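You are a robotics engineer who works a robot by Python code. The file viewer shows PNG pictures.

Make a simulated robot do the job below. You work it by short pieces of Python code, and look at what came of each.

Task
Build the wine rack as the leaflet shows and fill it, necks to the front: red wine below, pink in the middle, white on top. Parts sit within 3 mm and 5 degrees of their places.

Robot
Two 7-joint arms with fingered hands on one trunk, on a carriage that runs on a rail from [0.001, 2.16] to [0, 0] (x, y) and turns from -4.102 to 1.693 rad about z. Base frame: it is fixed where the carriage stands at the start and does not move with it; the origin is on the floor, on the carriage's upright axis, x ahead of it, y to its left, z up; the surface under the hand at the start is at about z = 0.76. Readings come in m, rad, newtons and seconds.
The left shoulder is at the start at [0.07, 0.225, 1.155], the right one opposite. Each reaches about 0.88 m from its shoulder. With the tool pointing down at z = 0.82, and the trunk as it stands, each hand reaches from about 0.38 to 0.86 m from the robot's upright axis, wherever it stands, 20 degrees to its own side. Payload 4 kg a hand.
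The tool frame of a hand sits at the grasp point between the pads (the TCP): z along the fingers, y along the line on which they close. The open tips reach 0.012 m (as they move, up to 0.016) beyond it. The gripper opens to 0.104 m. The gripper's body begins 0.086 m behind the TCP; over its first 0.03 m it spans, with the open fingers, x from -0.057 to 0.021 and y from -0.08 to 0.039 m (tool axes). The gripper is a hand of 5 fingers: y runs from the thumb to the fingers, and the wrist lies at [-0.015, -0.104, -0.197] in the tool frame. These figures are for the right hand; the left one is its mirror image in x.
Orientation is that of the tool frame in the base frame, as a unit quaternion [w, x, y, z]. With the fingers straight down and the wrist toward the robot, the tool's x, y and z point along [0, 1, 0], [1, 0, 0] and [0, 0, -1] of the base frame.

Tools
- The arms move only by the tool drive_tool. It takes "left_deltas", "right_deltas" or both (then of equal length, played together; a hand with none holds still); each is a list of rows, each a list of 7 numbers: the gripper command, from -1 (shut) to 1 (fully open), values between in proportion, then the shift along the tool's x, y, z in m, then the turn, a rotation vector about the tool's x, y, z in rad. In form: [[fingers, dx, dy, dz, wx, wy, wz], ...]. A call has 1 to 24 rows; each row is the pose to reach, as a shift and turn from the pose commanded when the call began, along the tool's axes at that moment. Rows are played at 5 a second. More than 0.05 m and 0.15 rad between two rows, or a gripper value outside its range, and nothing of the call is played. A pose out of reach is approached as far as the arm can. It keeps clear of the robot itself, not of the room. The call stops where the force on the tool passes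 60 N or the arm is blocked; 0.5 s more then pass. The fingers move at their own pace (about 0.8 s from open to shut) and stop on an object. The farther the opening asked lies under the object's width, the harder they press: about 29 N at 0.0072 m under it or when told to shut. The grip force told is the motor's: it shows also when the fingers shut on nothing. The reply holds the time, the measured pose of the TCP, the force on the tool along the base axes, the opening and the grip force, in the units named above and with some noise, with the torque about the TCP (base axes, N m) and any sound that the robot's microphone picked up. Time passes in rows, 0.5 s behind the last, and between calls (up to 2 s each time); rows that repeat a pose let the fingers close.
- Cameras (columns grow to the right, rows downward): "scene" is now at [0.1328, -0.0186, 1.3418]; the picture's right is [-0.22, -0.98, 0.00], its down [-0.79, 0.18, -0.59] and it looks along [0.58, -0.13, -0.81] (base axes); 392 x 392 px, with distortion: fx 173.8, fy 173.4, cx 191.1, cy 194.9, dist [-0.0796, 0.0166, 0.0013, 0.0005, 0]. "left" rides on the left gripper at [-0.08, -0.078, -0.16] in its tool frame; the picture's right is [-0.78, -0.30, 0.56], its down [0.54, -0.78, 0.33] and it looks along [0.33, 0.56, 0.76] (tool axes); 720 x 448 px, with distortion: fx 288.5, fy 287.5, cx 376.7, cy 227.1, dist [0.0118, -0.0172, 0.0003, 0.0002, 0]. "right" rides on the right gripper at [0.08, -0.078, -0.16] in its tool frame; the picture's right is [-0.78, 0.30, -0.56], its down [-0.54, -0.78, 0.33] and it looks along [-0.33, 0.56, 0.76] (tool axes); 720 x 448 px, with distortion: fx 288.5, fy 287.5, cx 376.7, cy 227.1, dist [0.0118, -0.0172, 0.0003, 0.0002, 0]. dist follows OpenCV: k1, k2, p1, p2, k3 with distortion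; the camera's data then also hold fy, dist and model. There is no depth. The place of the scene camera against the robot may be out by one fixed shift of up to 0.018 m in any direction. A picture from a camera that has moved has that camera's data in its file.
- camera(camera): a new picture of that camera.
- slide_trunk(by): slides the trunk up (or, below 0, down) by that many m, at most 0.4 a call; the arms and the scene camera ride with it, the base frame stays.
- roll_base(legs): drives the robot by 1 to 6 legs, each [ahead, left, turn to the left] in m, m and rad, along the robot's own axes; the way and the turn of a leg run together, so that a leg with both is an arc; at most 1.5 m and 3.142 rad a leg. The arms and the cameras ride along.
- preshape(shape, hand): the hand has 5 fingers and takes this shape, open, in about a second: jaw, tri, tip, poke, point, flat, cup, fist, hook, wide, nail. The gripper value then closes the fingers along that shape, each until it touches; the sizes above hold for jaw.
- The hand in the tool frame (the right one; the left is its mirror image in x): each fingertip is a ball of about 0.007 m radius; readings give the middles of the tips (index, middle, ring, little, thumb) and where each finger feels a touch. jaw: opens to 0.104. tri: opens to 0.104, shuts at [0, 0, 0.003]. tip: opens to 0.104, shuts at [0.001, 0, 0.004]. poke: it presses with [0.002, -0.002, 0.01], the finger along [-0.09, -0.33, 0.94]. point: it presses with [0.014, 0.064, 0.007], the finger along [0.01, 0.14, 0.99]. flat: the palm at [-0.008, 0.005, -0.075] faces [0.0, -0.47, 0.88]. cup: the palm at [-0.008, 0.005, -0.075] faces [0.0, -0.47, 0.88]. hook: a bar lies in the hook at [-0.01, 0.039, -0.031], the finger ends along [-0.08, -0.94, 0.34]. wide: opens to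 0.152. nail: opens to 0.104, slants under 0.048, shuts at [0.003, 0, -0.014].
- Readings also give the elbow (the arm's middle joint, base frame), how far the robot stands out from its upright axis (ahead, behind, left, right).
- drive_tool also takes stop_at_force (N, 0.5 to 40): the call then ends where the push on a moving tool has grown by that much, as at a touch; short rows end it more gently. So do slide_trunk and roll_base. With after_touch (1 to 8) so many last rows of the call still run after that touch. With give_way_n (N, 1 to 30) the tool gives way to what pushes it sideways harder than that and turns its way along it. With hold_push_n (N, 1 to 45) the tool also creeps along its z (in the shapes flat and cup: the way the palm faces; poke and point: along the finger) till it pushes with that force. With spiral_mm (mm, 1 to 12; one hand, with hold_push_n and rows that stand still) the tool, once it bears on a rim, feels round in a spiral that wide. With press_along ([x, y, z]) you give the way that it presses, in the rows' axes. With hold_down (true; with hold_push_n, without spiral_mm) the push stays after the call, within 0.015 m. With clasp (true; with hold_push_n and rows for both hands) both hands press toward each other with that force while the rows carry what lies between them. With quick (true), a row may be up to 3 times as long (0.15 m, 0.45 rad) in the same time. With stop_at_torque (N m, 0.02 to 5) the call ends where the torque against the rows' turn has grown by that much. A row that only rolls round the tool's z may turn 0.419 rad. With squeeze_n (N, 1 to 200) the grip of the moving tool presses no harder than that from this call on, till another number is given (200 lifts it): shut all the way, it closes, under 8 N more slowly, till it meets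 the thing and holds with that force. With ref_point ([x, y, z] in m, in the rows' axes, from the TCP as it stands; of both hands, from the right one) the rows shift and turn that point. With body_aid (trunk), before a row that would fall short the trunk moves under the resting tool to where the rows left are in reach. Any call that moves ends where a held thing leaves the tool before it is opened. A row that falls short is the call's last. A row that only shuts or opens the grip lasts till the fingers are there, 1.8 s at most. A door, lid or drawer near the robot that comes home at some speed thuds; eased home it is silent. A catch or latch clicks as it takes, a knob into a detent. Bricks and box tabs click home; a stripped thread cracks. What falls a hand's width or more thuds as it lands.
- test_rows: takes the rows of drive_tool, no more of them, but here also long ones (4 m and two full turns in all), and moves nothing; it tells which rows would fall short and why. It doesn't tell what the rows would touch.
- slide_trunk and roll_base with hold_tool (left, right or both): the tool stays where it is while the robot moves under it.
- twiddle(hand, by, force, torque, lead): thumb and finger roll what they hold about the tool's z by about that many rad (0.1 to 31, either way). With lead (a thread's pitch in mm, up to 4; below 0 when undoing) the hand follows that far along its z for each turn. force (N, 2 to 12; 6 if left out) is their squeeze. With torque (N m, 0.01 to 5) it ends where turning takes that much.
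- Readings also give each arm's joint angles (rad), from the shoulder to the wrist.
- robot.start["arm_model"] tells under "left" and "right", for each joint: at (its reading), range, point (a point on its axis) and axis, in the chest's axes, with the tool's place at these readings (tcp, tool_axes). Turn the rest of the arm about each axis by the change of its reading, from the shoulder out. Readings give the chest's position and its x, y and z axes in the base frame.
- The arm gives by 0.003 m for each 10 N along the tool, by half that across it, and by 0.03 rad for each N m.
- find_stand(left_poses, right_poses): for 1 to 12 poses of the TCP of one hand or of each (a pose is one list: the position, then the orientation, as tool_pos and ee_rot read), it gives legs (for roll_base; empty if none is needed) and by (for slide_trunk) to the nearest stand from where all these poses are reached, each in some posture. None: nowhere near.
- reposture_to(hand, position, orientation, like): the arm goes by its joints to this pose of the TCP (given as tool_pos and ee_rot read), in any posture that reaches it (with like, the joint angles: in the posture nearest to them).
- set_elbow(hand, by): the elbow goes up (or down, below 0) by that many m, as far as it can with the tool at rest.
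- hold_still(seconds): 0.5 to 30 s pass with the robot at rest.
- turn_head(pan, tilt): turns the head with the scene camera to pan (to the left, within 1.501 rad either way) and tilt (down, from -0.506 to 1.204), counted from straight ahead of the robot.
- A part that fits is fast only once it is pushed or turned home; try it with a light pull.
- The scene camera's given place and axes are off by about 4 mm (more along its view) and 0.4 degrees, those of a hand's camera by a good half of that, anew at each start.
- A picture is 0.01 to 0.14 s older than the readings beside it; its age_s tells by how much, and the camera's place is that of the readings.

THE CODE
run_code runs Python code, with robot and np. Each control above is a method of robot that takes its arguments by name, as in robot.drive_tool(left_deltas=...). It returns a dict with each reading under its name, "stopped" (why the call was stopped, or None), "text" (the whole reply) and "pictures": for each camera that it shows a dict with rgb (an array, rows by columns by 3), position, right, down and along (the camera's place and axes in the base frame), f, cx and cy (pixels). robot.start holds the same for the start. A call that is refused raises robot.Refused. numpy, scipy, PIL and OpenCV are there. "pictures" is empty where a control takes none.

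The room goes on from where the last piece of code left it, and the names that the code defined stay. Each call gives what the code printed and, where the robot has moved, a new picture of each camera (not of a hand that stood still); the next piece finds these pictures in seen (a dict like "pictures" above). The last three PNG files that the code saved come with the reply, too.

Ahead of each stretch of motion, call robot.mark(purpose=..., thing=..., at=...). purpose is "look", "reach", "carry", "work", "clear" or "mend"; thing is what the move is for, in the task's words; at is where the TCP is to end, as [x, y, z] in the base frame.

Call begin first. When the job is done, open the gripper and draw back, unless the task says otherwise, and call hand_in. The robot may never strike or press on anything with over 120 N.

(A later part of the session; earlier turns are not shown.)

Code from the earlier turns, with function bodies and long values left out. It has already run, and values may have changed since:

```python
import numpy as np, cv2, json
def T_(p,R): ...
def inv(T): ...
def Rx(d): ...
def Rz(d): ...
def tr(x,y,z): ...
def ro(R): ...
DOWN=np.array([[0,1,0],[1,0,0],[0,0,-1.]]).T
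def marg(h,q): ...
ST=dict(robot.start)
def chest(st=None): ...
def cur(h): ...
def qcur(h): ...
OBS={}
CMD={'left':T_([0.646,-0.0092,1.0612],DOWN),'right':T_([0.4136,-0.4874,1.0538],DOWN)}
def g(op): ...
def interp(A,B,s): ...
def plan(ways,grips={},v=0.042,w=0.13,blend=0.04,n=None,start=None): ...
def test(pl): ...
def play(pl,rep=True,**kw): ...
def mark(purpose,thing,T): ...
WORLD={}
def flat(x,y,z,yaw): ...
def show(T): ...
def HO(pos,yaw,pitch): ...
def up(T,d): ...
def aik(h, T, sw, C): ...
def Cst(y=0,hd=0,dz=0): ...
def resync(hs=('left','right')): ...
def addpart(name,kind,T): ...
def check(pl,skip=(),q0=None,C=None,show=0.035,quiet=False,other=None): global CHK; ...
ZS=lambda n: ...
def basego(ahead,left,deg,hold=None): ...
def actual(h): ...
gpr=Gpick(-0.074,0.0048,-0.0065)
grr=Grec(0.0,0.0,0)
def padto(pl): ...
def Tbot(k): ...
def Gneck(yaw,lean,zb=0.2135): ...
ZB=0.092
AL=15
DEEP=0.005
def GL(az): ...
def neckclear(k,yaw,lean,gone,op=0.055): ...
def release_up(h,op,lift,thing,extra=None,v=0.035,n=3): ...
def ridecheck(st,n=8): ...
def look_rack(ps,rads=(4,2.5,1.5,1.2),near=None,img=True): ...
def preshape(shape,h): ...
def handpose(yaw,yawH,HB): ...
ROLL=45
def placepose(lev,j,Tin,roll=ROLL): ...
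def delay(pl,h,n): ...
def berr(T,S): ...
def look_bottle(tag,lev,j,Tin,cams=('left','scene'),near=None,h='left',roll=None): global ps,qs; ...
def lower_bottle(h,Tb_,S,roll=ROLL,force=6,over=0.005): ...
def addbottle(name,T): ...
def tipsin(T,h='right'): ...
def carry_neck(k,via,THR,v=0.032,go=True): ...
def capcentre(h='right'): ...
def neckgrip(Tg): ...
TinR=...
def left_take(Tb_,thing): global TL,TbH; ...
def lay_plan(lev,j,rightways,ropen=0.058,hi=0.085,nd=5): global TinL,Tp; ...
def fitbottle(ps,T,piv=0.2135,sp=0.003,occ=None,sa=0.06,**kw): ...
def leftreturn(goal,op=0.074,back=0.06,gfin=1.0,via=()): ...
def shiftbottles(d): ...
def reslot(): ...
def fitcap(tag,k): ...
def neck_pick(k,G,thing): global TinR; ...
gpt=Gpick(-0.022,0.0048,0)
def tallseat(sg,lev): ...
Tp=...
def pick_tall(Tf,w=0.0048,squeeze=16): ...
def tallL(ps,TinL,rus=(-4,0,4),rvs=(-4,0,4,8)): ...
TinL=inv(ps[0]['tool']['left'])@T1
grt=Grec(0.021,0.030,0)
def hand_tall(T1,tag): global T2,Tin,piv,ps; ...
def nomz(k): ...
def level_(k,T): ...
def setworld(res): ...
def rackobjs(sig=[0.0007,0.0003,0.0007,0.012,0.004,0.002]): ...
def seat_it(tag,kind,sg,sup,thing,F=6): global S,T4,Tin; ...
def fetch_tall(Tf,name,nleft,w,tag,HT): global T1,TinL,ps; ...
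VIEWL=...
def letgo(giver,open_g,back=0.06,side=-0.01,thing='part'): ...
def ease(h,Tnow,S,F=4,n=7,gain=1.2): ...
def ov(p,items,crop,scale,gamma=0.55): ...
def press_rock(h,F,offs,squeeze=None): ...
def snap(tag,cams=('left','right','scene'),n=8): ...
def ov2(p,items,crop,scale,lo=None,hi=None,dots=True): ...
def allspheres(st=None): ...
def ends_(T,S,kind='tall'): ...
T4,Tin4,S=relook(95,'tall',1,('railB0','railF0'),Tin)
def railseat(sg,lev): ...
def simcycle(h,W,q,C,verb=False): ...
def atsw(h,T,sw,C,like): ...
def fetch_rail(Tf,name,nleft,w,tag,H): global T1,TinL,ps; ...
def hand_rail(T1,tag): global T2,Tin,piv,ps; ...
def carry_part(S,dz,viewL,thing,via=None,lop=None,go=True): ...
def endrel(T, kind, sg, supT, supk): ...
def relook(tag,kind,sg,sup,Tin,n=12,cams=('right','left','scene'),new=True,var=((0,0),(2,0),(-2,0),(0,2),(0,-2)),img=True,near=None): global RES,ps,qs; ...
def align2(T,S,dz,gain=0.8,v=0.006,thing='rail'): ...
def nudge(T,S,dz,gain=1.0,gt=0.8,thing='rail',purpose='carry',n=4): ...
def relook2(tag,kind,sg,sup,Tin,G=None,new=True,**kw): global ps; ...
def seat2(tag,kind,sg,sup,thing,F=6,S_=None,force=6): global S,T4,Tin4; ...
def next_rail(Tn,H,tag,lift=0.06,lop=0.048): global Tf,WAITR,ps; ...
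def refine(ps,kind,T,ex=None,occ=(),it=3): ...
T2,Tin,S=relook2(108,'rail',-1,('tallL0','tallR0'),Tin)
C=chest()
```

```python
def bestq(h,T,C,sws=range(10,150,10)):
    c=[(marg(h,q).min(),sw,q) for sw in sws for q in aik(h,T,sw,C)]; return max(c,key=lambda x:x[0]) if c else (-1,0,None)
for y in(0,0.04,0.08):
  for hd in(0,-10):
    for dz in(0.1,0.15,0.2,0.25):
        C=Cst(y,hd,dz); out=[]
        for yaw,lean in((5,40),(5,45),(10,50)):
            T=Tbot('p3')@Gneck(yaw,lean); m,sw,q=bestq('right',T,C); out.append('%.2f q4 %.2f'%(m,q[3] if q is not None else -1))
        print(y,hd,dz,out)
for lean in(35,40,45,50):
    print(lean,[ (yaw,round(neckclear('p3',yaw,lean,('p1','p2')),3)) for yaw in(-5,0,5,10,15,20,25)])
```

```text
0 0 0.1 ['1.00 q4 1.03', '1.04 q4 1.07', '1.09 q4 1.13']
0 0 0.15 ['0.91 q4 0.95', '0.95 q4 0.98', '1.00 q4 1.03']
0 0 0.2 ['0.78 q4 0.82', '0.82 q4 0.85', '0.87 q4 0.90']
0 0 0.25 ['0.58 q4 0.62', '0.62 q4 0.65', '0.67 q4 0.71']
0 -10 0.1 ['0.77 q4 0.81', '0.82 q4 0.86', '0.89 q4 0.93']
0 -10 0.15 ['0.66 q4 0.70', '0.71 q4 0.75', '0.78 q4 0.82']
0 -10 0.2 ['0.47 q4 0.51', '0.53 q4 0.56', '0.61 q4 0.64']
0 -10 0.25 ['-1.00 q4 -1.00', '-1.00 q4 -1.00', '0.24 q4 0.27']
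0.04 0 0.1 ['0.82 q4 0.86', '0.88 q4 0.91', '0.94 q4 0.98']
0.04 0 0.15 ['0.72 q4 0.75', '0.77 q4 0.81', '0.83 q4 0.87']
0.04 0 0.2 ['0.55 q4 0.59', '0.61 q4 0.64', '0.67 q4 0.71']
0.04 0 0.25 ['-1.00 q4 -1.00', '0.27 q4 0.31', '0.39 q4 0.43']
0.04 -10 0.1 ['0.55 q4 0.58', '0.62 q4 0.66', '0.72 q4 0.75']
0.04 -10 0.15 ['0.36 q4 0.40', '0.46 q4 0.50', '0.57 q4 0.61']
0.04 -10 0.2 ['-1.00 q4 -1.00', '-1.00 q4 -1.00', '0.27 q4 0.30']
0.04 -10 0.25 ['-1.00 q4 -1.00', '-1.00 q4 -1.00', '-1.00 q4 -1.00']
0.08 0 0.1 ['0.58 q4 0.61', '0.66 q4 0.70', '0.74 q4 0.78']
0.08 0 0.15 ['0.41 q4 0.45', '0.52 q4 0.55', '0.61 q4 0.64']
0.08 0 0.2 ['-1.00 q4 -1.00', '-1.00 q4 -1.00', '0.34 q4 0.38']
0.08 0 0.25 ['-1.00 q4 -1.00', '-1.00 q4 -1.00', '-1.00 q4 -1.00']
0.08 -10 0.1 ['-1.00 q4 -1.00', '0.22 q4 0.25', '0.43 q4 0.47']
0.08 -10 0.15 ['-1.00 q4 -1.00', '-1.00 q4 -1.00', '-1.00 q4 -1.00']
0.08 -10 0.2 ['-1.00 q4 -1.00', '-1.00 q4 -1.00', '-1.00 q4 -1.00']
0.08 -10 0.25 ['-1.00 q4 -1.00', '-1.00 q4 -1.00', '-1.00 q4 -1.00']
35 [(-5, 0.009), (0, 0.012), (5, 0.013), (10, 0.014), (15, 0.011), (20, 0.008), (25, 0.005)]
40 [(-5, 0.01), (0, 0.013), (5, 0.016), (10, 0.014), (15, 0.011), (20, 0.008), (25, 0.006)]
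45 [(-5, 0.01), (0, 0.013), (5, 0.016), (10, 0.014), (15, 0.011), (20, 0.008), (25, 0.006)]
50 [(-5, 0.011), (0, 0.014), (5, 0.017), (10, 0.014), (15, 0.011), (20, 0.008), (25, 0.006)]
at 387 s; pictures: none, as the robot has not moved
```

```python
GP={'p1':(5,32),'p2':(8,35),'p3':(5,42)}
def rightcycle(k,yaw,lean,yawH,HB,lift=0.27):
    G=Gneck(yaw,lean); Tg=Tbot(k)@G; THR=HB@ro(Rz(yawH-yaw))@G
    return [up(Tg,0.06),Tg,up(Tg,lift),THR,tr(0,-0.07,0.045)@THR]
def leftcycle(lev,j,HB):
    Ti=inv(GL(0)); Tp=placepose(lev,j,Ti); TL=HB@GL(-90)
    return [TL@tr(0,0,-0.075),TL,up(Tp,0.085),Tp,Tp@tr(0,0,-0.06)]
HB=T_([0.54,-0.13,1.015],np.eye(3))
for y,dz in((0.0,0.15),(0.04,0.15),(0.04,0.2),(0.0,0.22)):
    C=Cst(y,0,dz); print('stand',y,dz)
    D=C@inv(chest()); q=qcur('right'); W=[D@cur('right'),D@up(cur('right'),0.12)]
    for k in GP: W+=rightcycle(k,*GP[k],47,HB)
    mm,QQ=simcycle('right',W,q,C); print(' R',' '.join(mm))
    W=[]
    for j in(-1,0,1): W+=leftcycle(1,j,HB)
    for sw in(30,50,70):
        s=aik('left',W[0],sw,C)
        if not s: continue
        q=min(s,key=lambda q:np.abs(q-qcur('left')).sum()); mm,QQ=simcycle('left',W,q,C); print(' L',sw,q.round(1),' '.join(mm))
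```

```text
stand 0.0 0.15
 R 0.10(q4)sw85 0.10(q4)sw87 0.42(q4)sw90 0.28(q6)sw71 0.27(q6)sw69 0.36(q6)sw66 0.32(q4)sw103 0.78(q4)sw107 0.74(q4)sw78 0.29(q6)sw65 0.29(q6)sw62 0.31(q6)sw72 0.93(q4)sw74 0.81(q6)sw57 0.24(q6)sw65 0.24(q6)sw63
 L 30 [ 0.4  0.3 -0.6  2.   0.8 -0.7  1.2] 0.54(q2)sw22 0.54(q2)sw74 0.69(q2)sw74 0.69(q2)sw75 0.56(q4)sw34 0.56(q4)sw26 0.57(q2)sw82 0.70(q4)sw81 0.70(q4)sw85 0.56(q4)sw36 0.56(q4)sw27 0.59(q2)sw91 0.63(q4)sw90 0.65(q4)sw95
 L 50 [ 0.6  0.5 -0.9  2.   0.7 -0.6  1.6] 0.56(q4)sw41 0.68(q4)sw76 0.69(q2)sw68 0.69(q2)sw73 0.56(q4)sw52 0.56(q4)sw43 0.68(q4)sw80 0.70(q4)sw74 0.70(q4)sw79 0.56(q4)sw54 0.56(q4)sw44 0.63(q4)sw85 0.63(q4)sw80 0.65(q4)sw85
 L 70 [ 0.9  0.7 -1.2  2.   0.3 -0.4  2.2] 0.56(q4)sw62 0.68(q4)sw77 0.68(q2)sw62 0.68(q2)sw71 0.56(q4)sw71 0.56(q4)sw63 0.68(q4)sw77 0.70(q4)sw65 0.70(q4)sw72 0.56(q4)sw72 0.56(q4)sw64 0.63(q4)sw77 0.63(q4)sw68 0.65(q4)sw74
stand 0.04 0.15
 R 0.10(q4)sw85 0.10(q4)sw90 0.47(q4)sw93 0.38(q6)sw72 0.34(q4)sw68 0.36(q4)sw65 0.36(q4)sw104 0.91(q4)sw108 0.86(q4)sw77 0.31(q4)sw65 0.33(q4)sw62 0.38(q4)sw70 0.74(q4)sw72 0.74(q4)sw55 0.28(q4)sw66 0.28(q4)sw64
 L 30 [ 0.5  0.3 -0.7  1.9  0.7 -0.7  1.3] 0.47(q2)sw23 0.47(q2)sw72 0.58(q2)sw68 0.58(q2)sw71 0.60(q4)sw33 0.50(q2)sw25 0.50(q2)sw78 0.76(q4)sw74 0.74(q4)sw78 0.60(q4)sw35 0.52(q2)sw27 0.52(q2)sw84 0.66(q4)sw81 0.67(q4)sw86
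 L 50 [ 0.7  0.4 -1.   1.9  0.5 -0.6  1.7] 0.60(q4)sw42 0.62(q2)sw74 0.58(q2)sw64 0.58(q2)sw70 0.60(q4)sw52 0.60(q4)sw44 0.65(q2)sw77 0.76(q4)sw68 0.74(q4)sw74 0.60(q4)sw54 0.60(q4)sw45 0.66(q2)sw81 0.66(q4)sw73 0.67(q4)sw79
 L 70 [ 1.   0.6 -1.3  1.9  0.2 -0.5  2.3] 0.60(q4)sw63 0.62(q2)sw77 0.57(q2)sw58 0.57(q2)sw70 0.60(q4)sw72 0.60(q4)sw65 0.63(q7)sw77 0.76(q4)sw60 0.74(q4)sw69 0.58(q7)sw73 0.58(q7)sw67 0.58(q7)sw74 0.66(q4)sw61 0.67(q4)sw68
stand 0.04 0.2
 R 0.10(q4)sw85 0.10(q4)sw93 0.53(q4)sw95 0.43(q4)sw77 0.29(q4)sw70 0.32(q4)sw70 0.32(q4)sw108 0.96(q4)sw111 0.86(q4)sw86 0.27(q4)sw68 0.30(q4)sw67 0.32(q4)sw76 0.58(q4)sw76 0.58(q4)sw63 0.25(q4)sw69 0.24(q4)sw69
 L 30 [ 0.4  0.3 -0.7  1.8  0.7 -0.6  1.2] 0.48(q2)sw21 0.48(q2)sw70 0.53(q2)sw66 0.53(q2)sw69 0.68(q4)sw32 0.50(q2)sw23 0.50(q2)sw75 0.73(q2)sw72 0.73(q2)sw76 0.68(q4)sw34 0.51(q2)sw25 0.51(q2)sw82 0.77(q4)sw80 0.80(q4)sw84
 L 50 [ 0.6  0.4 -1.   1.8  0.5 -0.4  1.7] 0.63(q2)sw40 0.60(q2)sw68 0.53(q2)sw57 0.53(q2)sw64 0.68(q4)sw52 0.64(q2)sw42 0.64(q2)sw72 0.72(q2)sw62 0.72(q2)sw69 0.68(q4)sw53 0.65(q2)sw43 0.65(q2)sw75 0.77(q4)sw68 0.80(q4)sw74
 L 70 [ 0.9  0.6 -1.4  1.8  0.  -0.4  2.4] 0.57(q7)sw63 0.58(q7)sw65 0.48(q2)sw41 0.48(q2)sw55 0.50(q7)sw72 0.50(q7)sw65 0.51(q7)sw64 0.67(q2)sw45 0.67(q2)sw55 0.44(q7)sw73 0.44(q7)sw67 0.45(q7)sw60 0.77(q4)sw49 0.80(q4)sw57
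stand 0.0 0.22
 R 0.10(q4)sw85 0.10(q4)sw90 0.51(q4)sw92 0.38(q4)sw78 0.28(q4)sw71 0.32(q4)sw71 0.29(q4)sw108 0.87(q4)sw111 0.74(q4)sw89 0.25(q4)sw67 0.30(q4)sw67 0.30(q4)sw78 0.73(q4)sw79 0.73(q4)sw67 0.28(q4)sw68 0.25(q4)sw69
 L 30 [ 0.3  0.3 -0.6  1.8  0.9 -0.6  1. ] 0.53(q2)sw20 0.53(q2)sw74 0.62(q2)sw75 0.62(q2)sw76 0.68(q4)sw32 0.55(q2)sw22 0.55(q2)sw82 0.81(q2)sw82 0.81(q2)sw85 0.68(q4)sw33 0.56(q2)sw23 0.56(q2)sw91 0.78(q4)sw91 0.80(q3)sw95
 L 50 [ 0.5  0.5 -0.9  1.8  0.7 -0.4  1.5] 0.68(q4)sw38 0.70(q2)sw70 0.62(q2)sw63 0.62(q2)sw68 0.68(q4)sw51 0.68(q4)sw40 0.71(q2)sw75 0.81(q2)sw69 0.81(q2)sw74 0.68(q4)sw52 0.68(q4)sw41 0.71(q2)sw80 0.78(q4)sw76 0.83(q4)sw82
 L 70 [ 0.8  0.6 -1.3  1.8  0.1 -0.3  2.3] 0.67(q7)sw61 0.69(q2)sw62 0.57(q2)sw43 0.57(q2)sw54 0.61(q7)sw71 0.61(q7)sw63 0.63(q7)sw61 0.74(q2)sw48 0.74(q2)sw56 0.56(q7)sw72 0.56(q7)sw64 0.58(q7)sw61 0.78(q4)sw52 0.83(q4)sw60
at 387 s; pictures: none, as the robot has not moved
```

```python
TBt=flat(0.6252,0.4012,ZS(2),-2.1)
def short(mm): return ' '.join(mm)
def worst(mm): return min(float(m[:m.index('(')]) for m in mm),any('!' in m for m in mm)
S1R=up(WORLD['tallR0'][1],0.1); S1L=up(WORLD['tallL0'][1],0.1)
for y,dz in((0.05,0.15),(0.05,0.22),(0.05,0.28),(0.08,0.22),(0.12,0.22),(0.12,0.28)):
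    C=Cst(y,0,dz); HT=HO((0.53,0.07,1.08),-3,66); H2=HO((0.53,0.07,1.10),-3,66); V2=up(VIEWL,0.16)
    WR=[HT@grt@tr(0,0,-0.075),HT@grt,up(S1R,0.06)@grt,S1R@grt,up(S1R,0.07)@grt,HT@grt@tr(0,0,-0.075),HT@grt,up(S1L,0.06)@grt,S1L@grt,up(S1L,0.07)@grt]
    for sg in(1,-1): WR+=[H2@grr@tr(0,0,-0.075),H2@grr,up(railseat(sg,1),0.14)@grr,up(railseat(sg,1),0.1)@grr,up(railseat(sg,1),0.16)@grr]
    q=atsw('right',WR[0],65,C,np.array([1.24,0.36,-1.15,1.54,1.04,-1.74,1.07]))
    print('stand',y,dz)
    if q is None: print(' R none')
    else: print(' R',short(simcycle('right',WR,q,C)[0]))
    WL=[]
    for n in(2,1): Tn=TBt.copy(); Tn[2,3]=ZS(n); WL+=[up(Tn@gpt,0.035),Tn@gpt,up(Tn@gpt,0.1),HT@gpt,HT@gpt@tr(0.012,0,-0.05),V2]
    for Tn in(flat(0.3815,0.321,ZS(1),-4),flat(0.475,0.333,ZS(1),4)): WL+=[up(Tn@gpr,0.035),Tn@gpr,up(Tn@gpr,0.2),H2@gpr,H2@gpr@tr(0.012,0,-0.05),V2]
    q=atsw('left',WL[0],70,C,np.array([0.6,1.0,-1.2,1.5,0,-0.86,1.2]))
    if q is None: print(' L none')
    else: print(' L',short(simcycle('left',WL,q,C)[0]))
```

```text
stand 0.05 0.15
 R 0.12(q6)sw65 0.18(q6)sw71 0.55(q6)sw74 0.53(q6)sw71 0.17(q6)sw70 0.17(q6)sw70 0.23(q6)sw67 0.74(q6)sw68 0.72(q6)sw67 0.21(q6)sw73 0.21(q6)sw74 0.27(q6)sw81 0.42(q4)sw82 0.42(q4)sw81 0.22(q6)sw75 0.22(q6)sw75 0.08(q4)sw83 0.08(q4)sw84 0.07(q4)sw83
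 L 1.09(q4)sw70 1.09(q4)sw70 0.38(q4)sw18 0.27(q4)sw16 0.08(q4)sw103 0.26(q4)sw121 0.48(q3)sw123 0.41(q3)sw120 0.39(q4)sw76 0.27(q4)sw74 0.08(q4)sw98 0.03(q3)sw137 0.03(q3)sw141 0.03(q3)sw103 0.03(q4)sw108! 0.04(q6)sw107 0.03(q3)sw110! 0.03(q3)sw136 0.03(q3)sw138 0.03(q3)sw112 0.03(q3)sw108 0.04(q6)sw107 0.03(q3)sw110!
stand 0.05 0.22
 R 0.22(q6)sw65 0.28(q6)sw78 0.70(q6)sw80 0.69(q6)sw78 0.27(q6)sw71 0.27(q6)sw71 0.34(q6)sw72 0.84(q4)sw73 0.83(q4)sw72 0.32(q6)sw75 0.32(q6)sw75 0.39(q6)sw85 0.48(q4)sw85 0.46(q4)sw84 0.33(q6)sw76 0.33(q6)sw77 0.15(q4)sw87 0.15(q4)sw88 0.13(q4)sw87
 L 0.78(q4)sw70 0.78(q4)sw71 0.48(q2)sw-1 0.45(q4)sw-5 0.25(q4)sw97 0.37(q3)sw131 0.37(q3)sw134 0.26(q3)sw131 0.26(q3)sw70 0.41(q6)sw68 0.03(q7)sw116 0.03(q7)sw147 0.05(q3)sw150 0.03(q3)sw118 0.03(q3)sw102 0.11(q6)sw101 0.03(q3)sw120 0.03(q3)sw144 0.03(q3)sw146 0.03(q3)sw122 0.03(q3)sw104 0.09(q6)sw103 0.03(q3)sw120
stand 0.05 0.28
 R 0.31(q6)sw65 0.39(q6)sw82 0.81(q6)sw84 0.80(q6)sw82 0.37(q6)sw72 0.37(q6)sw72 0.45(q6)sw77 0.92(q4)sw77 0.90(q4)sw77 0.42(q6)sw76 0.42(q6)sw77 0.50(q6)sw88 0.57(q4)sw88 0.53(q4)sw87 0.44(q6)sw78 0.44(q6)sw78 0.25(q4)sw90 0.25(q4)sw91 0.22(q4)sw89
 L 0.10(q4)sw57 0.10(q4)sw78 0.47(q2)sw0 0.49(q2)sw-4 0.41(q4)sw40 0.37(q5)sw21 0.03(q4)sw-165! 0.03(q4)sw-156! 0.03(q2)sw92! 0.03(q2)sw87! 0.03(q4)sw169! 0.03(q4)sw175! 0.03(q4)sw170! 0.03(q4)sw179! 0.03(q4)sw60! 0.03(q4)sw55! 0.03(q4)sw127! 0.03(q5)sw133! 0.03(q5)sw128! 0.03(q5)sw166! 0.03(q5)sw46! 0.03(q4)sw41! 0.03(q5)sw116!
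stand 0.08 0.22
 R 0.21(q6)sw66 0.28(q6)sw78 0.66(q6)sw80 0.65(q6)sw78 0.27(q6)sw70 0.27(q6)sw71 0.34(q6)sw73 0.83(q4)sw73 0.81(q4)sw73 0.31(q6)sw74 0.31(q6)sw75 0.39(q6)sw85 0.47(q4)sw86 0.45(q4)sw84 0.33(q6)sw76 0.33(q6)sw76 0.15(q4)sw88 0.15(q4)sw89 0.12(q4)sw87
 L 0.84(q4)sw70 0.84(q4)sw70 0.56(q2)sw8 0.49(q4)sw5 0.24(q4)sw95 0.34(q4)sw114 0.65(q3)sw118 0.65(q3)sw112 0.57(q6)sw59 0.49(q4)sw57 0.24(q4)sw98 0.34(q4)sw127 0.52(q3)sw129 0.24(q4)sw114 0.16(q4)sw86 0.25(q6)sw84 0.23(q4)sw111 0.13(q3)sw137 0.13(q3)sw139 0.03(q3)sw123 0.03(q3)sw104 0.03(q6)sw101 0.03(q6)sw121
stand 0.12 0.22
 R 0.21(q6)sw66 0.29(q6)sw79 0.61(q6)sw81 0.59(q6)sw78 0.26(q6)sw70 0.26(q6)sw71 0.34(q6)sw73 0.82(q4)sw74 0.81(q4)sw73 0.30(q6)sw74 0.30(q6)sw74 0.38(q6)sw86 0.48(q4)sw87 0.46(q4)sw85 0.31(q6)sw74 0.31(q6)sw75 0.15(q4)sw90 0.15(q4)sw92 0.13(q4)sw90
 L 0.90(q4)sw70 0.90(q4)sw70 0.57(q2)sw17 0.57(q4)sw14 0.25(q4)sw91 0.31(q4)sw102 0.83(q4)sw103 0.83(q4)sw101 0.57(q6)sw54 0.50(q6)sw51 0.25(q4)sw98 0.31(q4)sw117 0.66(q3)sw118 0.19(q4)sw108 0.15(q4)sw77 0.28(q6)sw74 0.23(q4)sw107 0.28(q3)sw127 0.28(q3)sw128 0.19(q3)sw118 0.10(q6)sw101 0.03(q6)sw94 0.03(q3)sw123
stand 0.12 0.28
 R 0.30(q6)sw66 0.39(q6)sw83 0.70(q6)sw84 0.69(q6)sw83 0.36(q6)sw71 0.36(q6)sw71 0.45(q6)sw77 0.90(q4)sw78 0.88(q4)sw77 0.41(q6)sw75 0.41(q6)sw75 0.49(q6)sw89 0.57(q4)sw90 0.53(q4)sw88 0.42(q6)sw76 0.42(q6)sw77 0.25(q4)sw94 0.25(q4)sw95 0.22(q4)sw93
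 L 0.49(q4)sw73 0.49(q4)sw71 0.49(q2)sw8 0.49(q2)sw3 0.40(q4)sw87 0.45(q4)sw116 0.18(q3)sw144 0.18(q3)sw107 0.64(q6)sw49 0.58(q6)sw45 0.40(q4)sw96 0.45(q4)sw118 0.70(q3)sw118 0.35(q4)sw111 0.31(q4)sw73 0.35(q6)sw70 0.35(q6)sw110 0.36(q3)sw128 0.36(q3)sw128 0.26(q3)sw121 0.17(q6)sw95 0.06(q6)sw93 0.03(q3)sw128
at 387 s; pictures: none, as the robot has not moved
```

```python
HB=T_([0.54,-0.13,1.015],np.eye(3)); WAITL=HB@GL(-90)@tr(0,0,-0.075); dy=0.09
G=Gneck(*GP['p1']); PRE=up(Tbot('p1')@G,0.05)
mark('reach','pink wine',PRE); preshape('jaw','left'); resync(('left',))
A=actual('right'); Pg=tr(0,dy,0)@PRE
plr=release_up('right',0.034,0.07,'',extra=[T_([0.47,-0.24,1.06],interp(A,Pg,0.6)[:3,:3]),Pg]); plr['right']=[(T,gr if i<7 else g(0.056)) for i,(T,gr) in enumerate(plr['right'])]
pll=delay(plan({'left':[tr(0,dy,0)@WAITL]},grips={'left':1.0},v=0.035,w=0.13),'left',2)
pl=padto({**pll,**plr}); check(pl); print(test(pl))
```

```text
left jaw None 0.0965
rows 15 self (0.179, 'thumb.0', 'cam', 14)
  left margin 0.33 err 0.0001 0.000 q [ 1.08  0.61 -1.43  1.92  0.09 -0.43  2.51] sw 76 elbow [0.33 0.52 1.17]
  right margin 0.17 err 0.0000 0.000 q [ 0.87  1.33 -1.12  2.04  0.5  -1.22  0.62] sw 90 elbow [ 0.15 -0.43  1.25]
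  near: [('r', 'railF1', 0.006, 'finger3.1', 0), ('r', 's0M', 0.019, 'thumb.0', 0)]
  test: every row is in reach
True
at 389 s; pictures: scene, left
```

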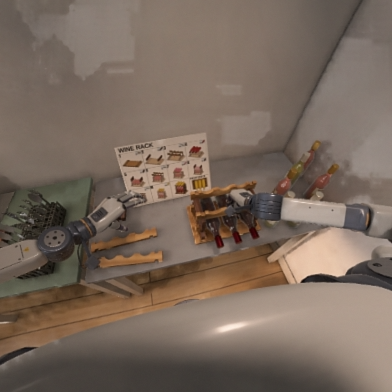

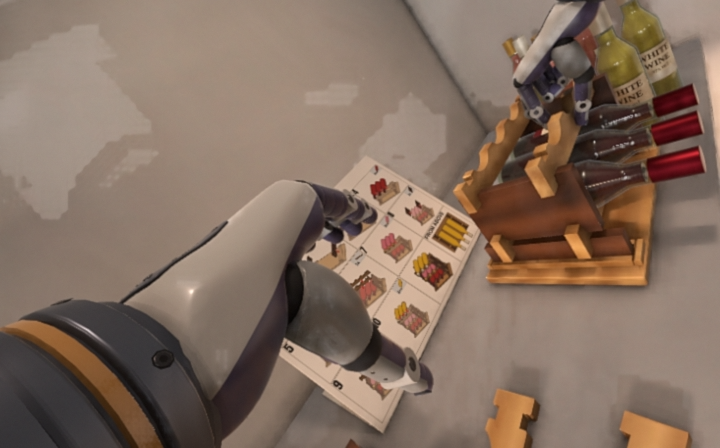

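```python
if play(pl):
    y0=ST['robot x, y, heading'][1]; print(ST['robot x, y, heading'])
    if ridecheck((y0-dy,0,chest()[2,3]-1.155))>0.012:
        basego(0,-dy,0)
        B0=WORLD['base'][1].copy(); ps=snap(110); qs=look_rack([ps[0],ps[1],ps[2]]); d=WORLD['base'][1][:3,3]-B0[:3,3]; print('shift',d); shiftbottles([d[0],d[1],0])
        fitcap(111,'p1')
```

```text
left pos [0.5423 0.0267 1.1269] off mm [ 2.3 -0.7  0.5] deg [ 0.2 -0.1  0. ] F [-0.4, 0.1, 0.6] M [-0.01, 0.03, 0.0] open 0.0965 grip 0.1 q [ 1.08  0.61 -1.42  1.92  0.11 -0.43  2.48] elbow [0.33 0.52 1.18]
right pos [ 0.5157 -0.3256  1.0244] off mm [-2.8  1.  -1.6] deg [-0.3  0.  -0.4] F [0.9, -0.6, 0.1] M [0.03, -0.02, 0.02] open 0.0551 grip 0.1 q [ 0.83  1.32 -1.07  2.05  0.49 -1.23  0.62] elbow [ 0.15 -0.43  1.24]
   t: 395.6 | left joints allow a turn about the tool's z of: [6.283, -2.967] | right joints allow a turn about the tool's z of: [1.047, -3.665] | chest position: [0.0007, 0.1213, 1.3049]
[-0.0016, 0.1236, -0.003]
ride [('r', 'p1', 0.022, 'finger0.0'), ('r', 'w1', 0.055, 'thumb.0'), ('r', 'railB1', 0.083, 'finger0.0'), ('r', 'w2', 0.086, 'thumb.0')]
base None [0.0011, 0.0292, -0.006]
l/tallR0 44 0.43 | l/railB1 99 0.24 | l/railF1 22 0.27 | r/base 58 0.36 | r/lowR 15 0.18 | r/railB0 40 0.23 | r/tallR0 30 0.17 | r/railB1 46 0.13 | s/base 310 0.47 | s/lowL 40 0.25 | s/lowR 26 0.16 | s/railB0 26 0.32 | s/railF0 59 0.25 | s/tallR0 127 0.17 | s/tallL0 102 0.37 | s/railB1 296 0.20 | s/railF1 307 0.23
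 cams [[0.0, 0.0, 0.0], [0.6, 2.1, 1.5], [1.5, -0.1, -2.6]]
base [ 0.4845 -0.1305  0.76  ] yaw 90.16
shift [-0.002  -0.0037  0.    ]
 fit cap n [93] med 0.35 moved [2.5 1.7] sd [0.08 0.11]
p1 [ 0.5191 -0.4202  0.76  ] yaw 90.00 score 0.65
at 404 s; pictures: scene, right, left, a.png, b.png
```

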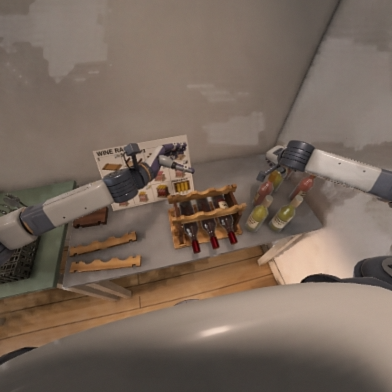

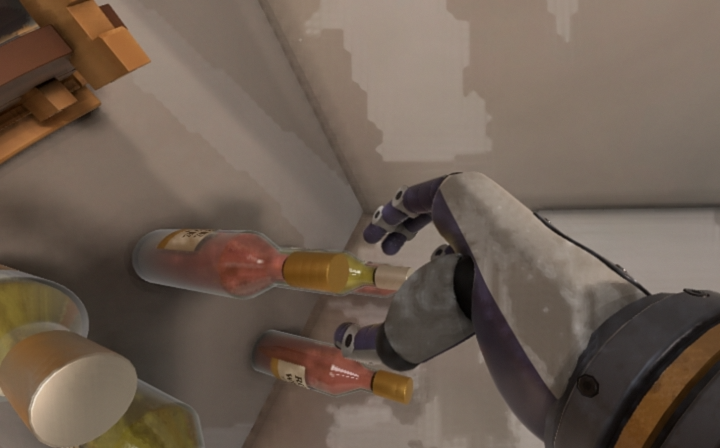

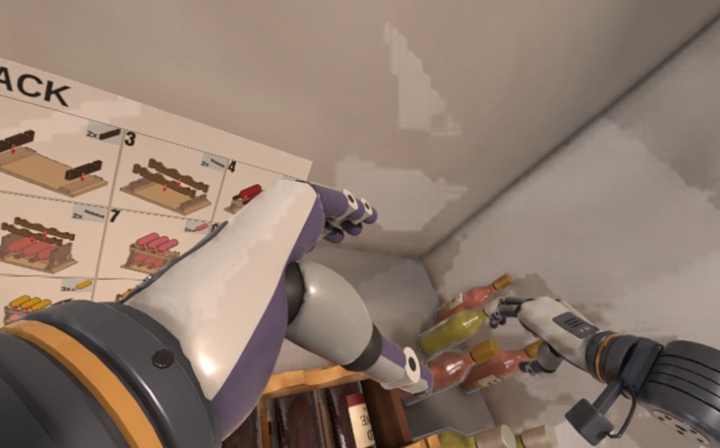

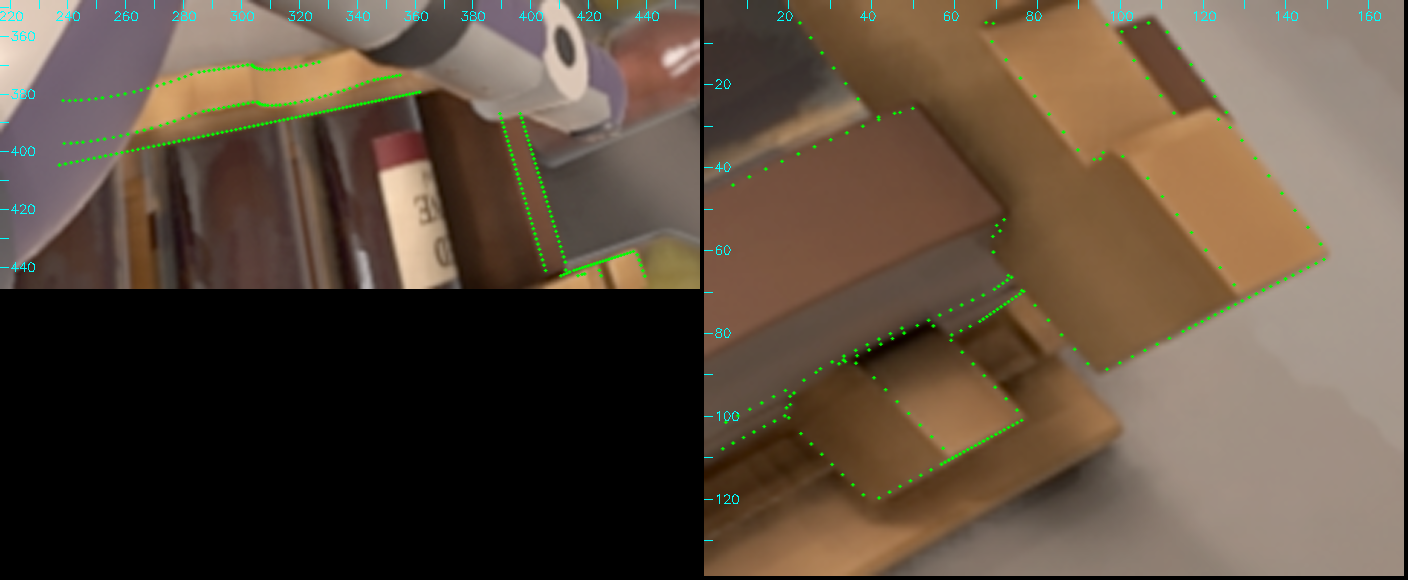

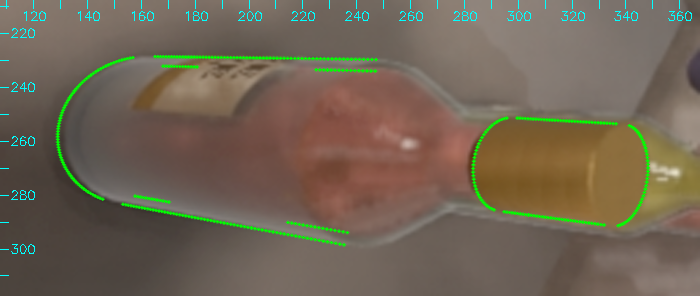

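```python
k='p1'; yaw,lean=GP[k]; G=Gneck(yaw,lean)
if neck_pick(k,G,'pink wine'):
    A=CMD['right']; THR=handpose(yaw,47,HB)
    via=[up(A,0.22),T_([0.53,-0.27,THR[2,3]+0.003],interp(A,THR,0.55)[:3,:3])]
    if carry_neck('pink wine',via,THR):
        ps=snap(112); Tb_=fitbottle(ps,ps[1]['tool']['right']@TinR); print(show(Tb_),Tb_[:3,2])
```

```text
off lateral -0.3 along pinch -0.2 z 0.4
right pos [ 0.5188 -0.4186  0.9768] off mm [0.1 0.4 0.4] deg [0.  0.2 0.2] F [1.0, 0.4, -0.3] M [0.04, 0.03, 0.07] open 0.0175 grip 28.3 q [ 0.75  1.28 -1.11  1.97  0.39 -1.16  0.67] elbow [ 0.15 -0.52  1.23]
   t: 410.0 | left_mean force: [0.0, 0.0, 0.02] | right_mean force: [0.36, -0.05, 0.03] | right_touch: [[0.0073, 0.0133, 0.0043], [-0.0093, 0.0131, 0.0036], -, -, [-0.0003, -0.0135, 0.0027]] | right joints allow a turn about the tool's z of: [3.84, -3.665] | chest position: [-0.0004, 0.029, 1.3047]
cap off the pinch centre mm [ 1.  -1.2] R 17.9
grip ok True
rows 19 self (0.046, 'finger0.0', 'held', 18)
  right margin 0.34 err 0.0001 0.000 q [ 1.34  0.74 -0.95  2.14  0.94 -1.63  0.14] sw 67 elbow [ 0.32 -0.42  1.26]
  near: [('r', 'table', -0.009, 'held', 0)]
  test: every row is in reach
right pos [ 0.5407 -0.1301  1.2304] off mm [ 1.6 -0.9 -0.8] deg [ 0.1 -0.   0.1] F [0.4, -1.3, -6.1] M [0.03, 0.04, -0.01] open 0.0162 grip 27.7 q [ 1.33  0.74 -0.94  2.14  0.94 -1.62  0.14] elbow [ 0.32 -0.42  1.25]
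   t: 414.9 | right_touch: [[0.0071, 0.0119, 0.005], [-0.0092, 0.0128, 0.003], -, -, [-0.0014, -0.0128, 0.0028]] | right joints allow a turn about the tool's z of: [0.873, -3.491] | chest position: [-0.0, 0.0293, 1.3056]
 fit cap n [54, 40, 9] med 0.48 moved [-0.2 -1.   0.  -0.3  0. ] sd [0.38 0.66 0.05 0.18 0.11]
 body [(59, 3.6, -0.5), (85, 4.3, -0.0), (120, 2.9, -0.9), (22, 5.4, 0.7), (55, 4.4, 1.8), (85, 4.5, 2.7), (120, 5.0, -2.4)]
 pivot moved mm [ 1.3 -2.  -2.1] axis [-0.003  0.022  1.   ] was [-0.003 -0.001  1.   ]
[ 0.5425 -0.1386  1.0123] yaw 132.06 [-0.0028  0.0223  0.9997]
at 417 s; pictures: scene, right, a.png
```

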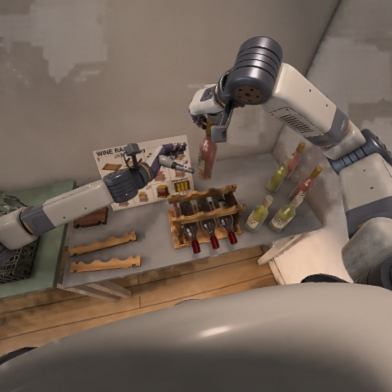

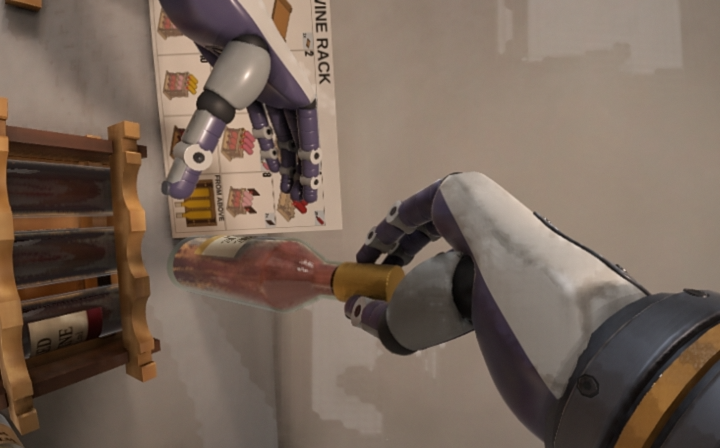

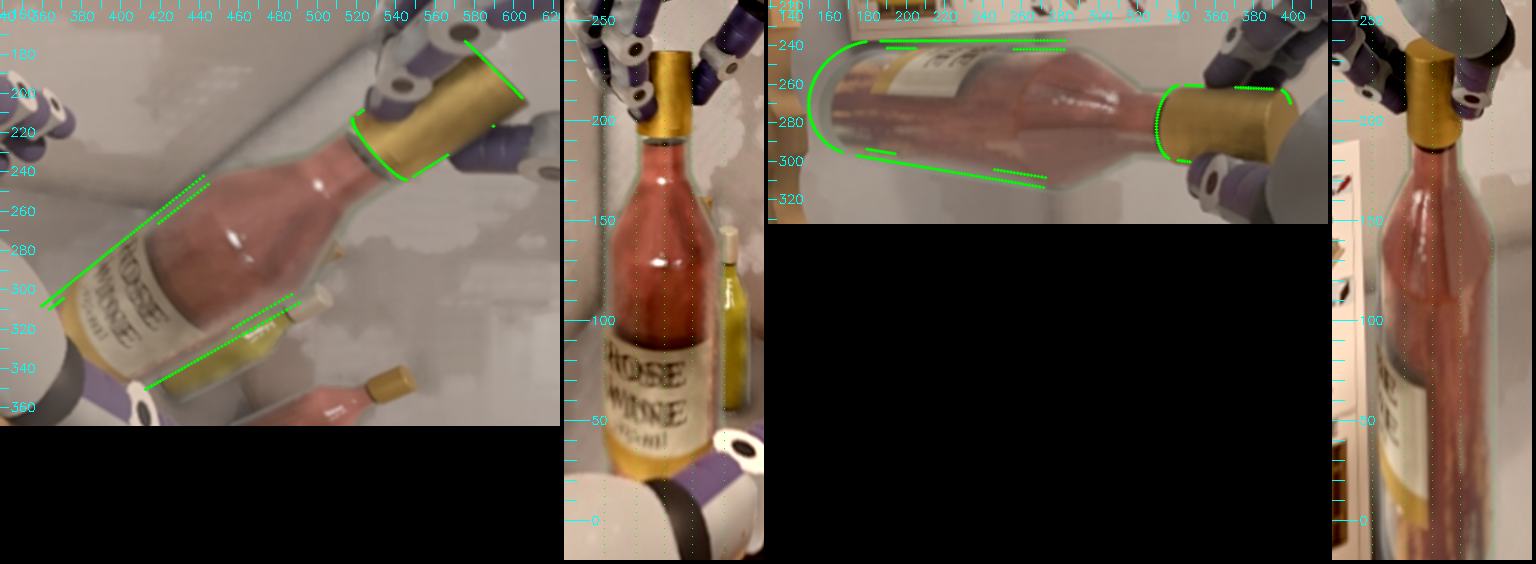

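```python
VR1=T_([0.51,-0.29,1.22],Rz(45)@Rx(-10)@DOWN)
if left_take(Tb_,'pink wine'):
    pl=lay_plan(1,-1,[tr(0,-0.07,0.045)@actual('right'),VR1]); print(test(pl))
```

```text
rows 6 self (0.015, 'thumb.2', 'held', 5)
  left margin 0.51 err 0.0001 0.000 q [ 0.99  0.38 -1.39  1.77  0.   -0.48  2.49] sw 68 elbow [0.34 0.36 1.13]
  near: []
  test: every row is in reach
off [-0.6 -1.6  0.9] None
left pos [ 0.5395 -0.1409  1.1038] off mm [-2.6 -0.2 -0.5] deg [ 0.1 -0.4 -0.2] F [-0.7, -1.7, 0.3] M [0.08, -0.19, 0.02] open 0.0466 grip 29.1 q [ 0.98  0.38 -1.38  1.78  0.01 -0.49  2.46] elbow [0.34 0.36 1.13]
   t: 424.1 | left_mean force: [0.23, -0.03, 0.14] | left_touch: [[-0.0045, 0.0272, 0.0023], [0.0117, 0.0278, 0.0023], [0.0271, 0.0286, 0.0001], [0.0421, 0.0255, -0.0115], [-0.0006, -0.0289, 0.0003]] | right_mean force: [-0.08, -0.06, -6.67] | right_touch: [[0.0081, 0.0102, 0.0042], [-0.0069, 0.0132, 0.0029], -, -, [0.0011, -0.0138, 0.0033]] | left joints allow a turn about the tool's z of: [6.109, -2.967] | chest position: [0.0008, 0.0314, 1.3038]
left ok True
rows 23 self (0.011, 'held', 'thumb.0', 3)
  left margin 0.54 err 0.0001 0.000 q [ 0.86  0.21 -1.47  1.51 -0.99  0.06  1.68] sw 64 elbow [0.33 0.31 1.09]
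  right margin 0.33 err 0.0000 0.000 q [ 1.12  1.21 -0.65  1.96  1.53 -1.42 -0.18] sw 65 elbow [ 0.19 -0.51  1.26]
  near: [('l', 'railB1', 0.01, 'held', 22), ('l', 'railF1', 0.01, 'held', 22)]
  test: every row is in reach
True
at 424 s; pictures: scene, left
```

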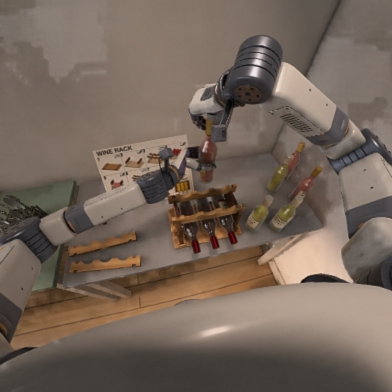

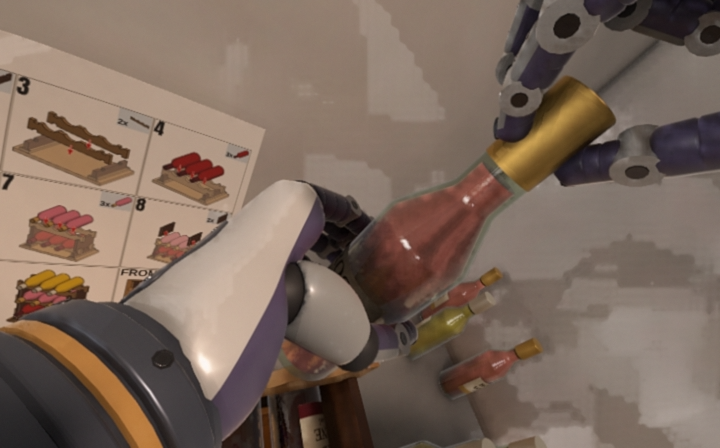

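```python
mark('carry','pink wine',Tp)
if play(pl):
    Tb_,TinL,S=look_bottle(113,1,-1,TinL,cams=('left','right','scene'))
```

```text
left pos [ 0.4657 -0.2057  0.9787] off mm [0.6 1.4 1.4] deg [-0.4  0.2  0.1] F [0.6, -0.2, -0.9] M [-0.03, 0.01, 0.01] open 0.0432 grip 29.5 q [ 0.86  0.22 -1.47  1.51 -0.91  0.06  1.61] elbow [0.33 0.31 1.09]
right pos [ 0.5107 -0.287   1.2218] off mm [0.7 3.  1.8] deg [-0.2 -0.2 -0.1] F [-0.6, -0.8, 0.0] M [0.01, 0.0, 0.0] open 0.0582 grip 0.1 q [ 1.13  1.2  -0.67  1.96  1.52 -1.42 -0.17] elbow [ 0.19 -0.51  1.26]
   t: 430.7 | left_touch: [[-0.0049, 0.0267, 0.0011], [0.0113, 0.0266, 0.0025], [0.028, 0.0261, -0.0001], [0.0424, 0.0228, -0.0111], [0.0004, -0.0295, -0.0009]] | left joints allow a turn about the tool's z of: [4.363, -2.094] | right joints allow a turn about the tool's z of: [3.142, -2.967] | chest position: [0.0007, 0.0301, 1.3054]
l/base 8 0.61 | l/tallR0 92 0.18 | l/railB1 63 0.29 | l/railF1 78 0.24 | r/base 99 0.38 | r/lowR 58 0.21 | r/railB0 37 0.30 | r/railF0 19 1.11 | r/tallR0 125 0.25 | r/tallL0 59 0.60 | r/railB1 120 0.33 | r/railF1 115 0.42 | s/base 248 0.52 | s/lowL 29 0.16 | s/lowR 18 0.17 | s/railF0 47 0.28 | s/tallL0 55 0.21 | s/railB1 7 0.72 | s/railF1 172 0.22
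 cams [[0.0, 0.0, 0.0], [-0.3, 2.2, 0.3], [1.1, -0.5, 0.6]]
base [ 0.4869 -0.13    0.76  ] yaw 89.89
 cap scores [0.52, 0.51, 0.44, 0.43, 0.42, 0.42, 0.42, 0.41]
 fit cap n [73, 57, 92] med 0.31 moved [-0.1 -0.2 -0.  -0.1  0. ] sd [0.62 0.53 0.03 0.14 0.17]
 body [(120, 5.6, 0.5), (15, 5.7, -0.0), (126, 4.3, 1.3)]
 pivot moved mm [0.7 3.  0.9] axis [-0.997  0.009  0.078] was [-0.996  0.029  0.09 ]
bottle - slot at back rail [-1.5  1.  21.6] front rail [-1.2  1.4 29.4]
 in hand moved [-2.7 -1.5 -0.7] [-2.5 -3.4  0.1]
at 431 s; pictures: scene, right, left, a.png
```

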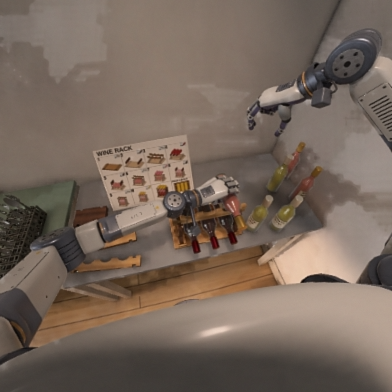

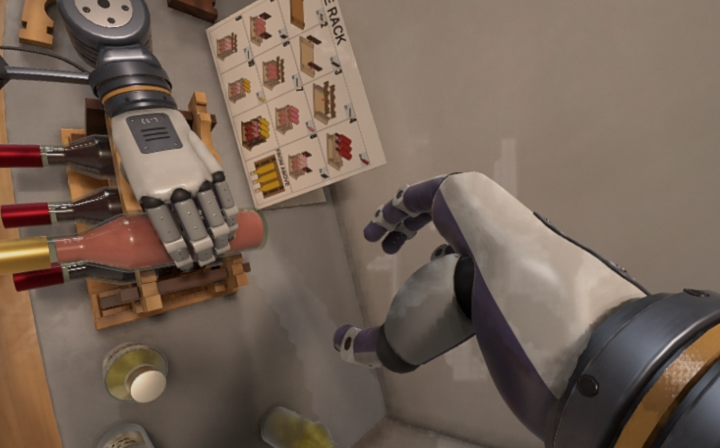

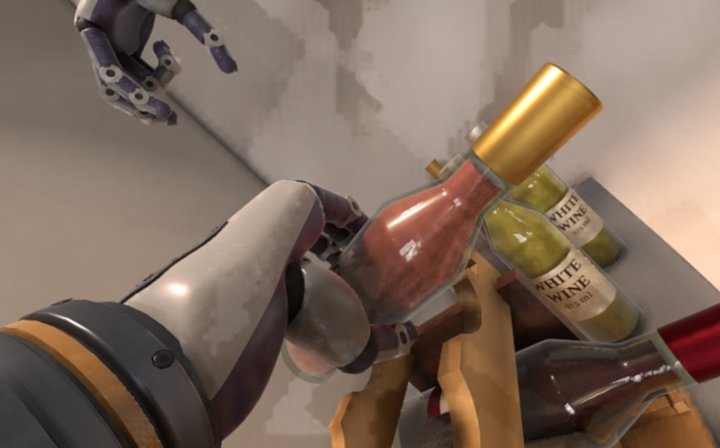

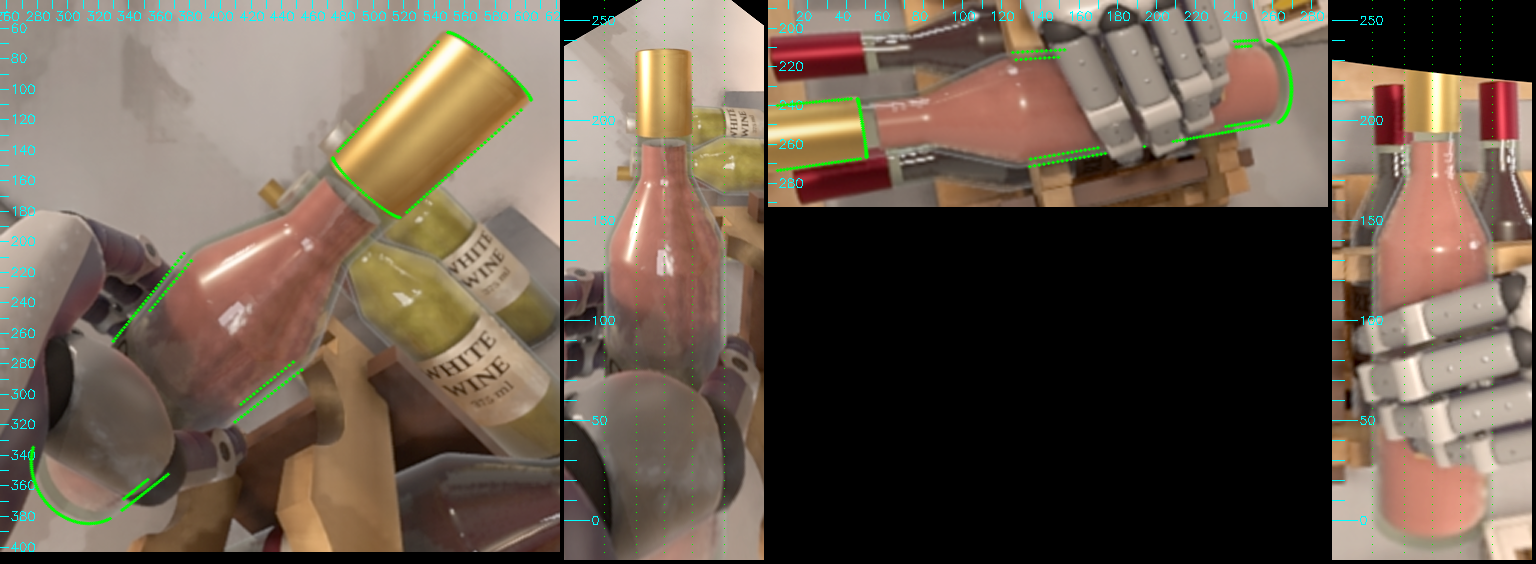

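```python
mark('carry','pink wine',S@ro(Rz(45))@inv(TinL))
Tq=lower_bottle('left',Tb_,S); berr(Tq,S)
Tb_,TinL,S=look_bottle(114,1,-1,inv(actual('left'))@Tq,cams=('left','right','scene'))
```

```text
stopped: False | down mm 27.4 of 27.0 dF [ 0.3 -0.3  2. ]
left pos [ 0.4673 -0.2073  0.951 ] off mm [0.5 1.  3.6] deg [-0.1 -0.2  0.2] F [0.9, -0.5, 1.1] M [-0.02, 0.03, 0.08] open 0.0432 grip 28.9 q [ 0.69  0.18 -1.31  1.44 -1.05  0.17  1.49] elbow [0.29 0.29 1.05]
   t: 433.3 | left_touch: [[-0.0064, 0.0259, 0.0008], [0.0114, 0.0275, 0.003], [0.0264, 0.0281, 0.0], [0.0419, 0.0244, -0.011], [0.0004, -0.0297, -0.0019]] | left joints allow a turn about the tool's z of: [4.014, -1.745] | chest position: [0.0002, 0.0301, 1.3057]
bottle - slot at back rail [-0.   0.6 -0.3] front rail [-0.   0.3 -0.5]
l/base 40 0.42 | l/tallR0 30 0.07 | l/railB1 49 0.22 | l/railF1 69 0.23 | r/base 169 0.73 | r/lowR 60 0.18 | r/railB0 39 0.34 | r/railF0 25 0.15 | r/tallR0 122 0.19 | r/tallL0 60 0.38 | r/railB1 197 0.27 | r/railF1 73 0.25 | s/base 215 0.46 | s/lowL 25 0.14 | s/railF0 49 0.23 | s/tallR0 16 0.04 | s/tallL0 55 0.21 | s/railB1 66 0.26 | s/railF1 131 0.21
 cams [[0.0, 0.0, 0.0], [-0.6, 0.3, 0.2], [1.2, -0.9, -0.2]]
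base [ 0.4881 -0.1293  0.76  ] yaw 89.94
 cap scores [0.54, 0.53, 0.53, 0.5, 0.5, 0.49, 0.48, 0.47]
 fit cap n [53, 66, 89] med 0.23 moved [ 0.2  0.2 -0.   0.  -0. ] sd [0.65 0.57 0.04 0.15 0.18]
 body [(20, 3.3, 0.3), (128, 3.5, -1.6)]
 pivot moved mm [-0.   0.5 -4. ] axis [-1.    -0.013  0.005] was [-1.    -0.008 -0.028]
bottle - slot at back rail [-1.1  2.  -4.8] front rail [-1.1  0.6 -4.3]
 in hand moved [ 2.4 -3.3  0. ] [-0.8  0.3 -0. ]
at 433 s; pictures: scene, left, a.png
```

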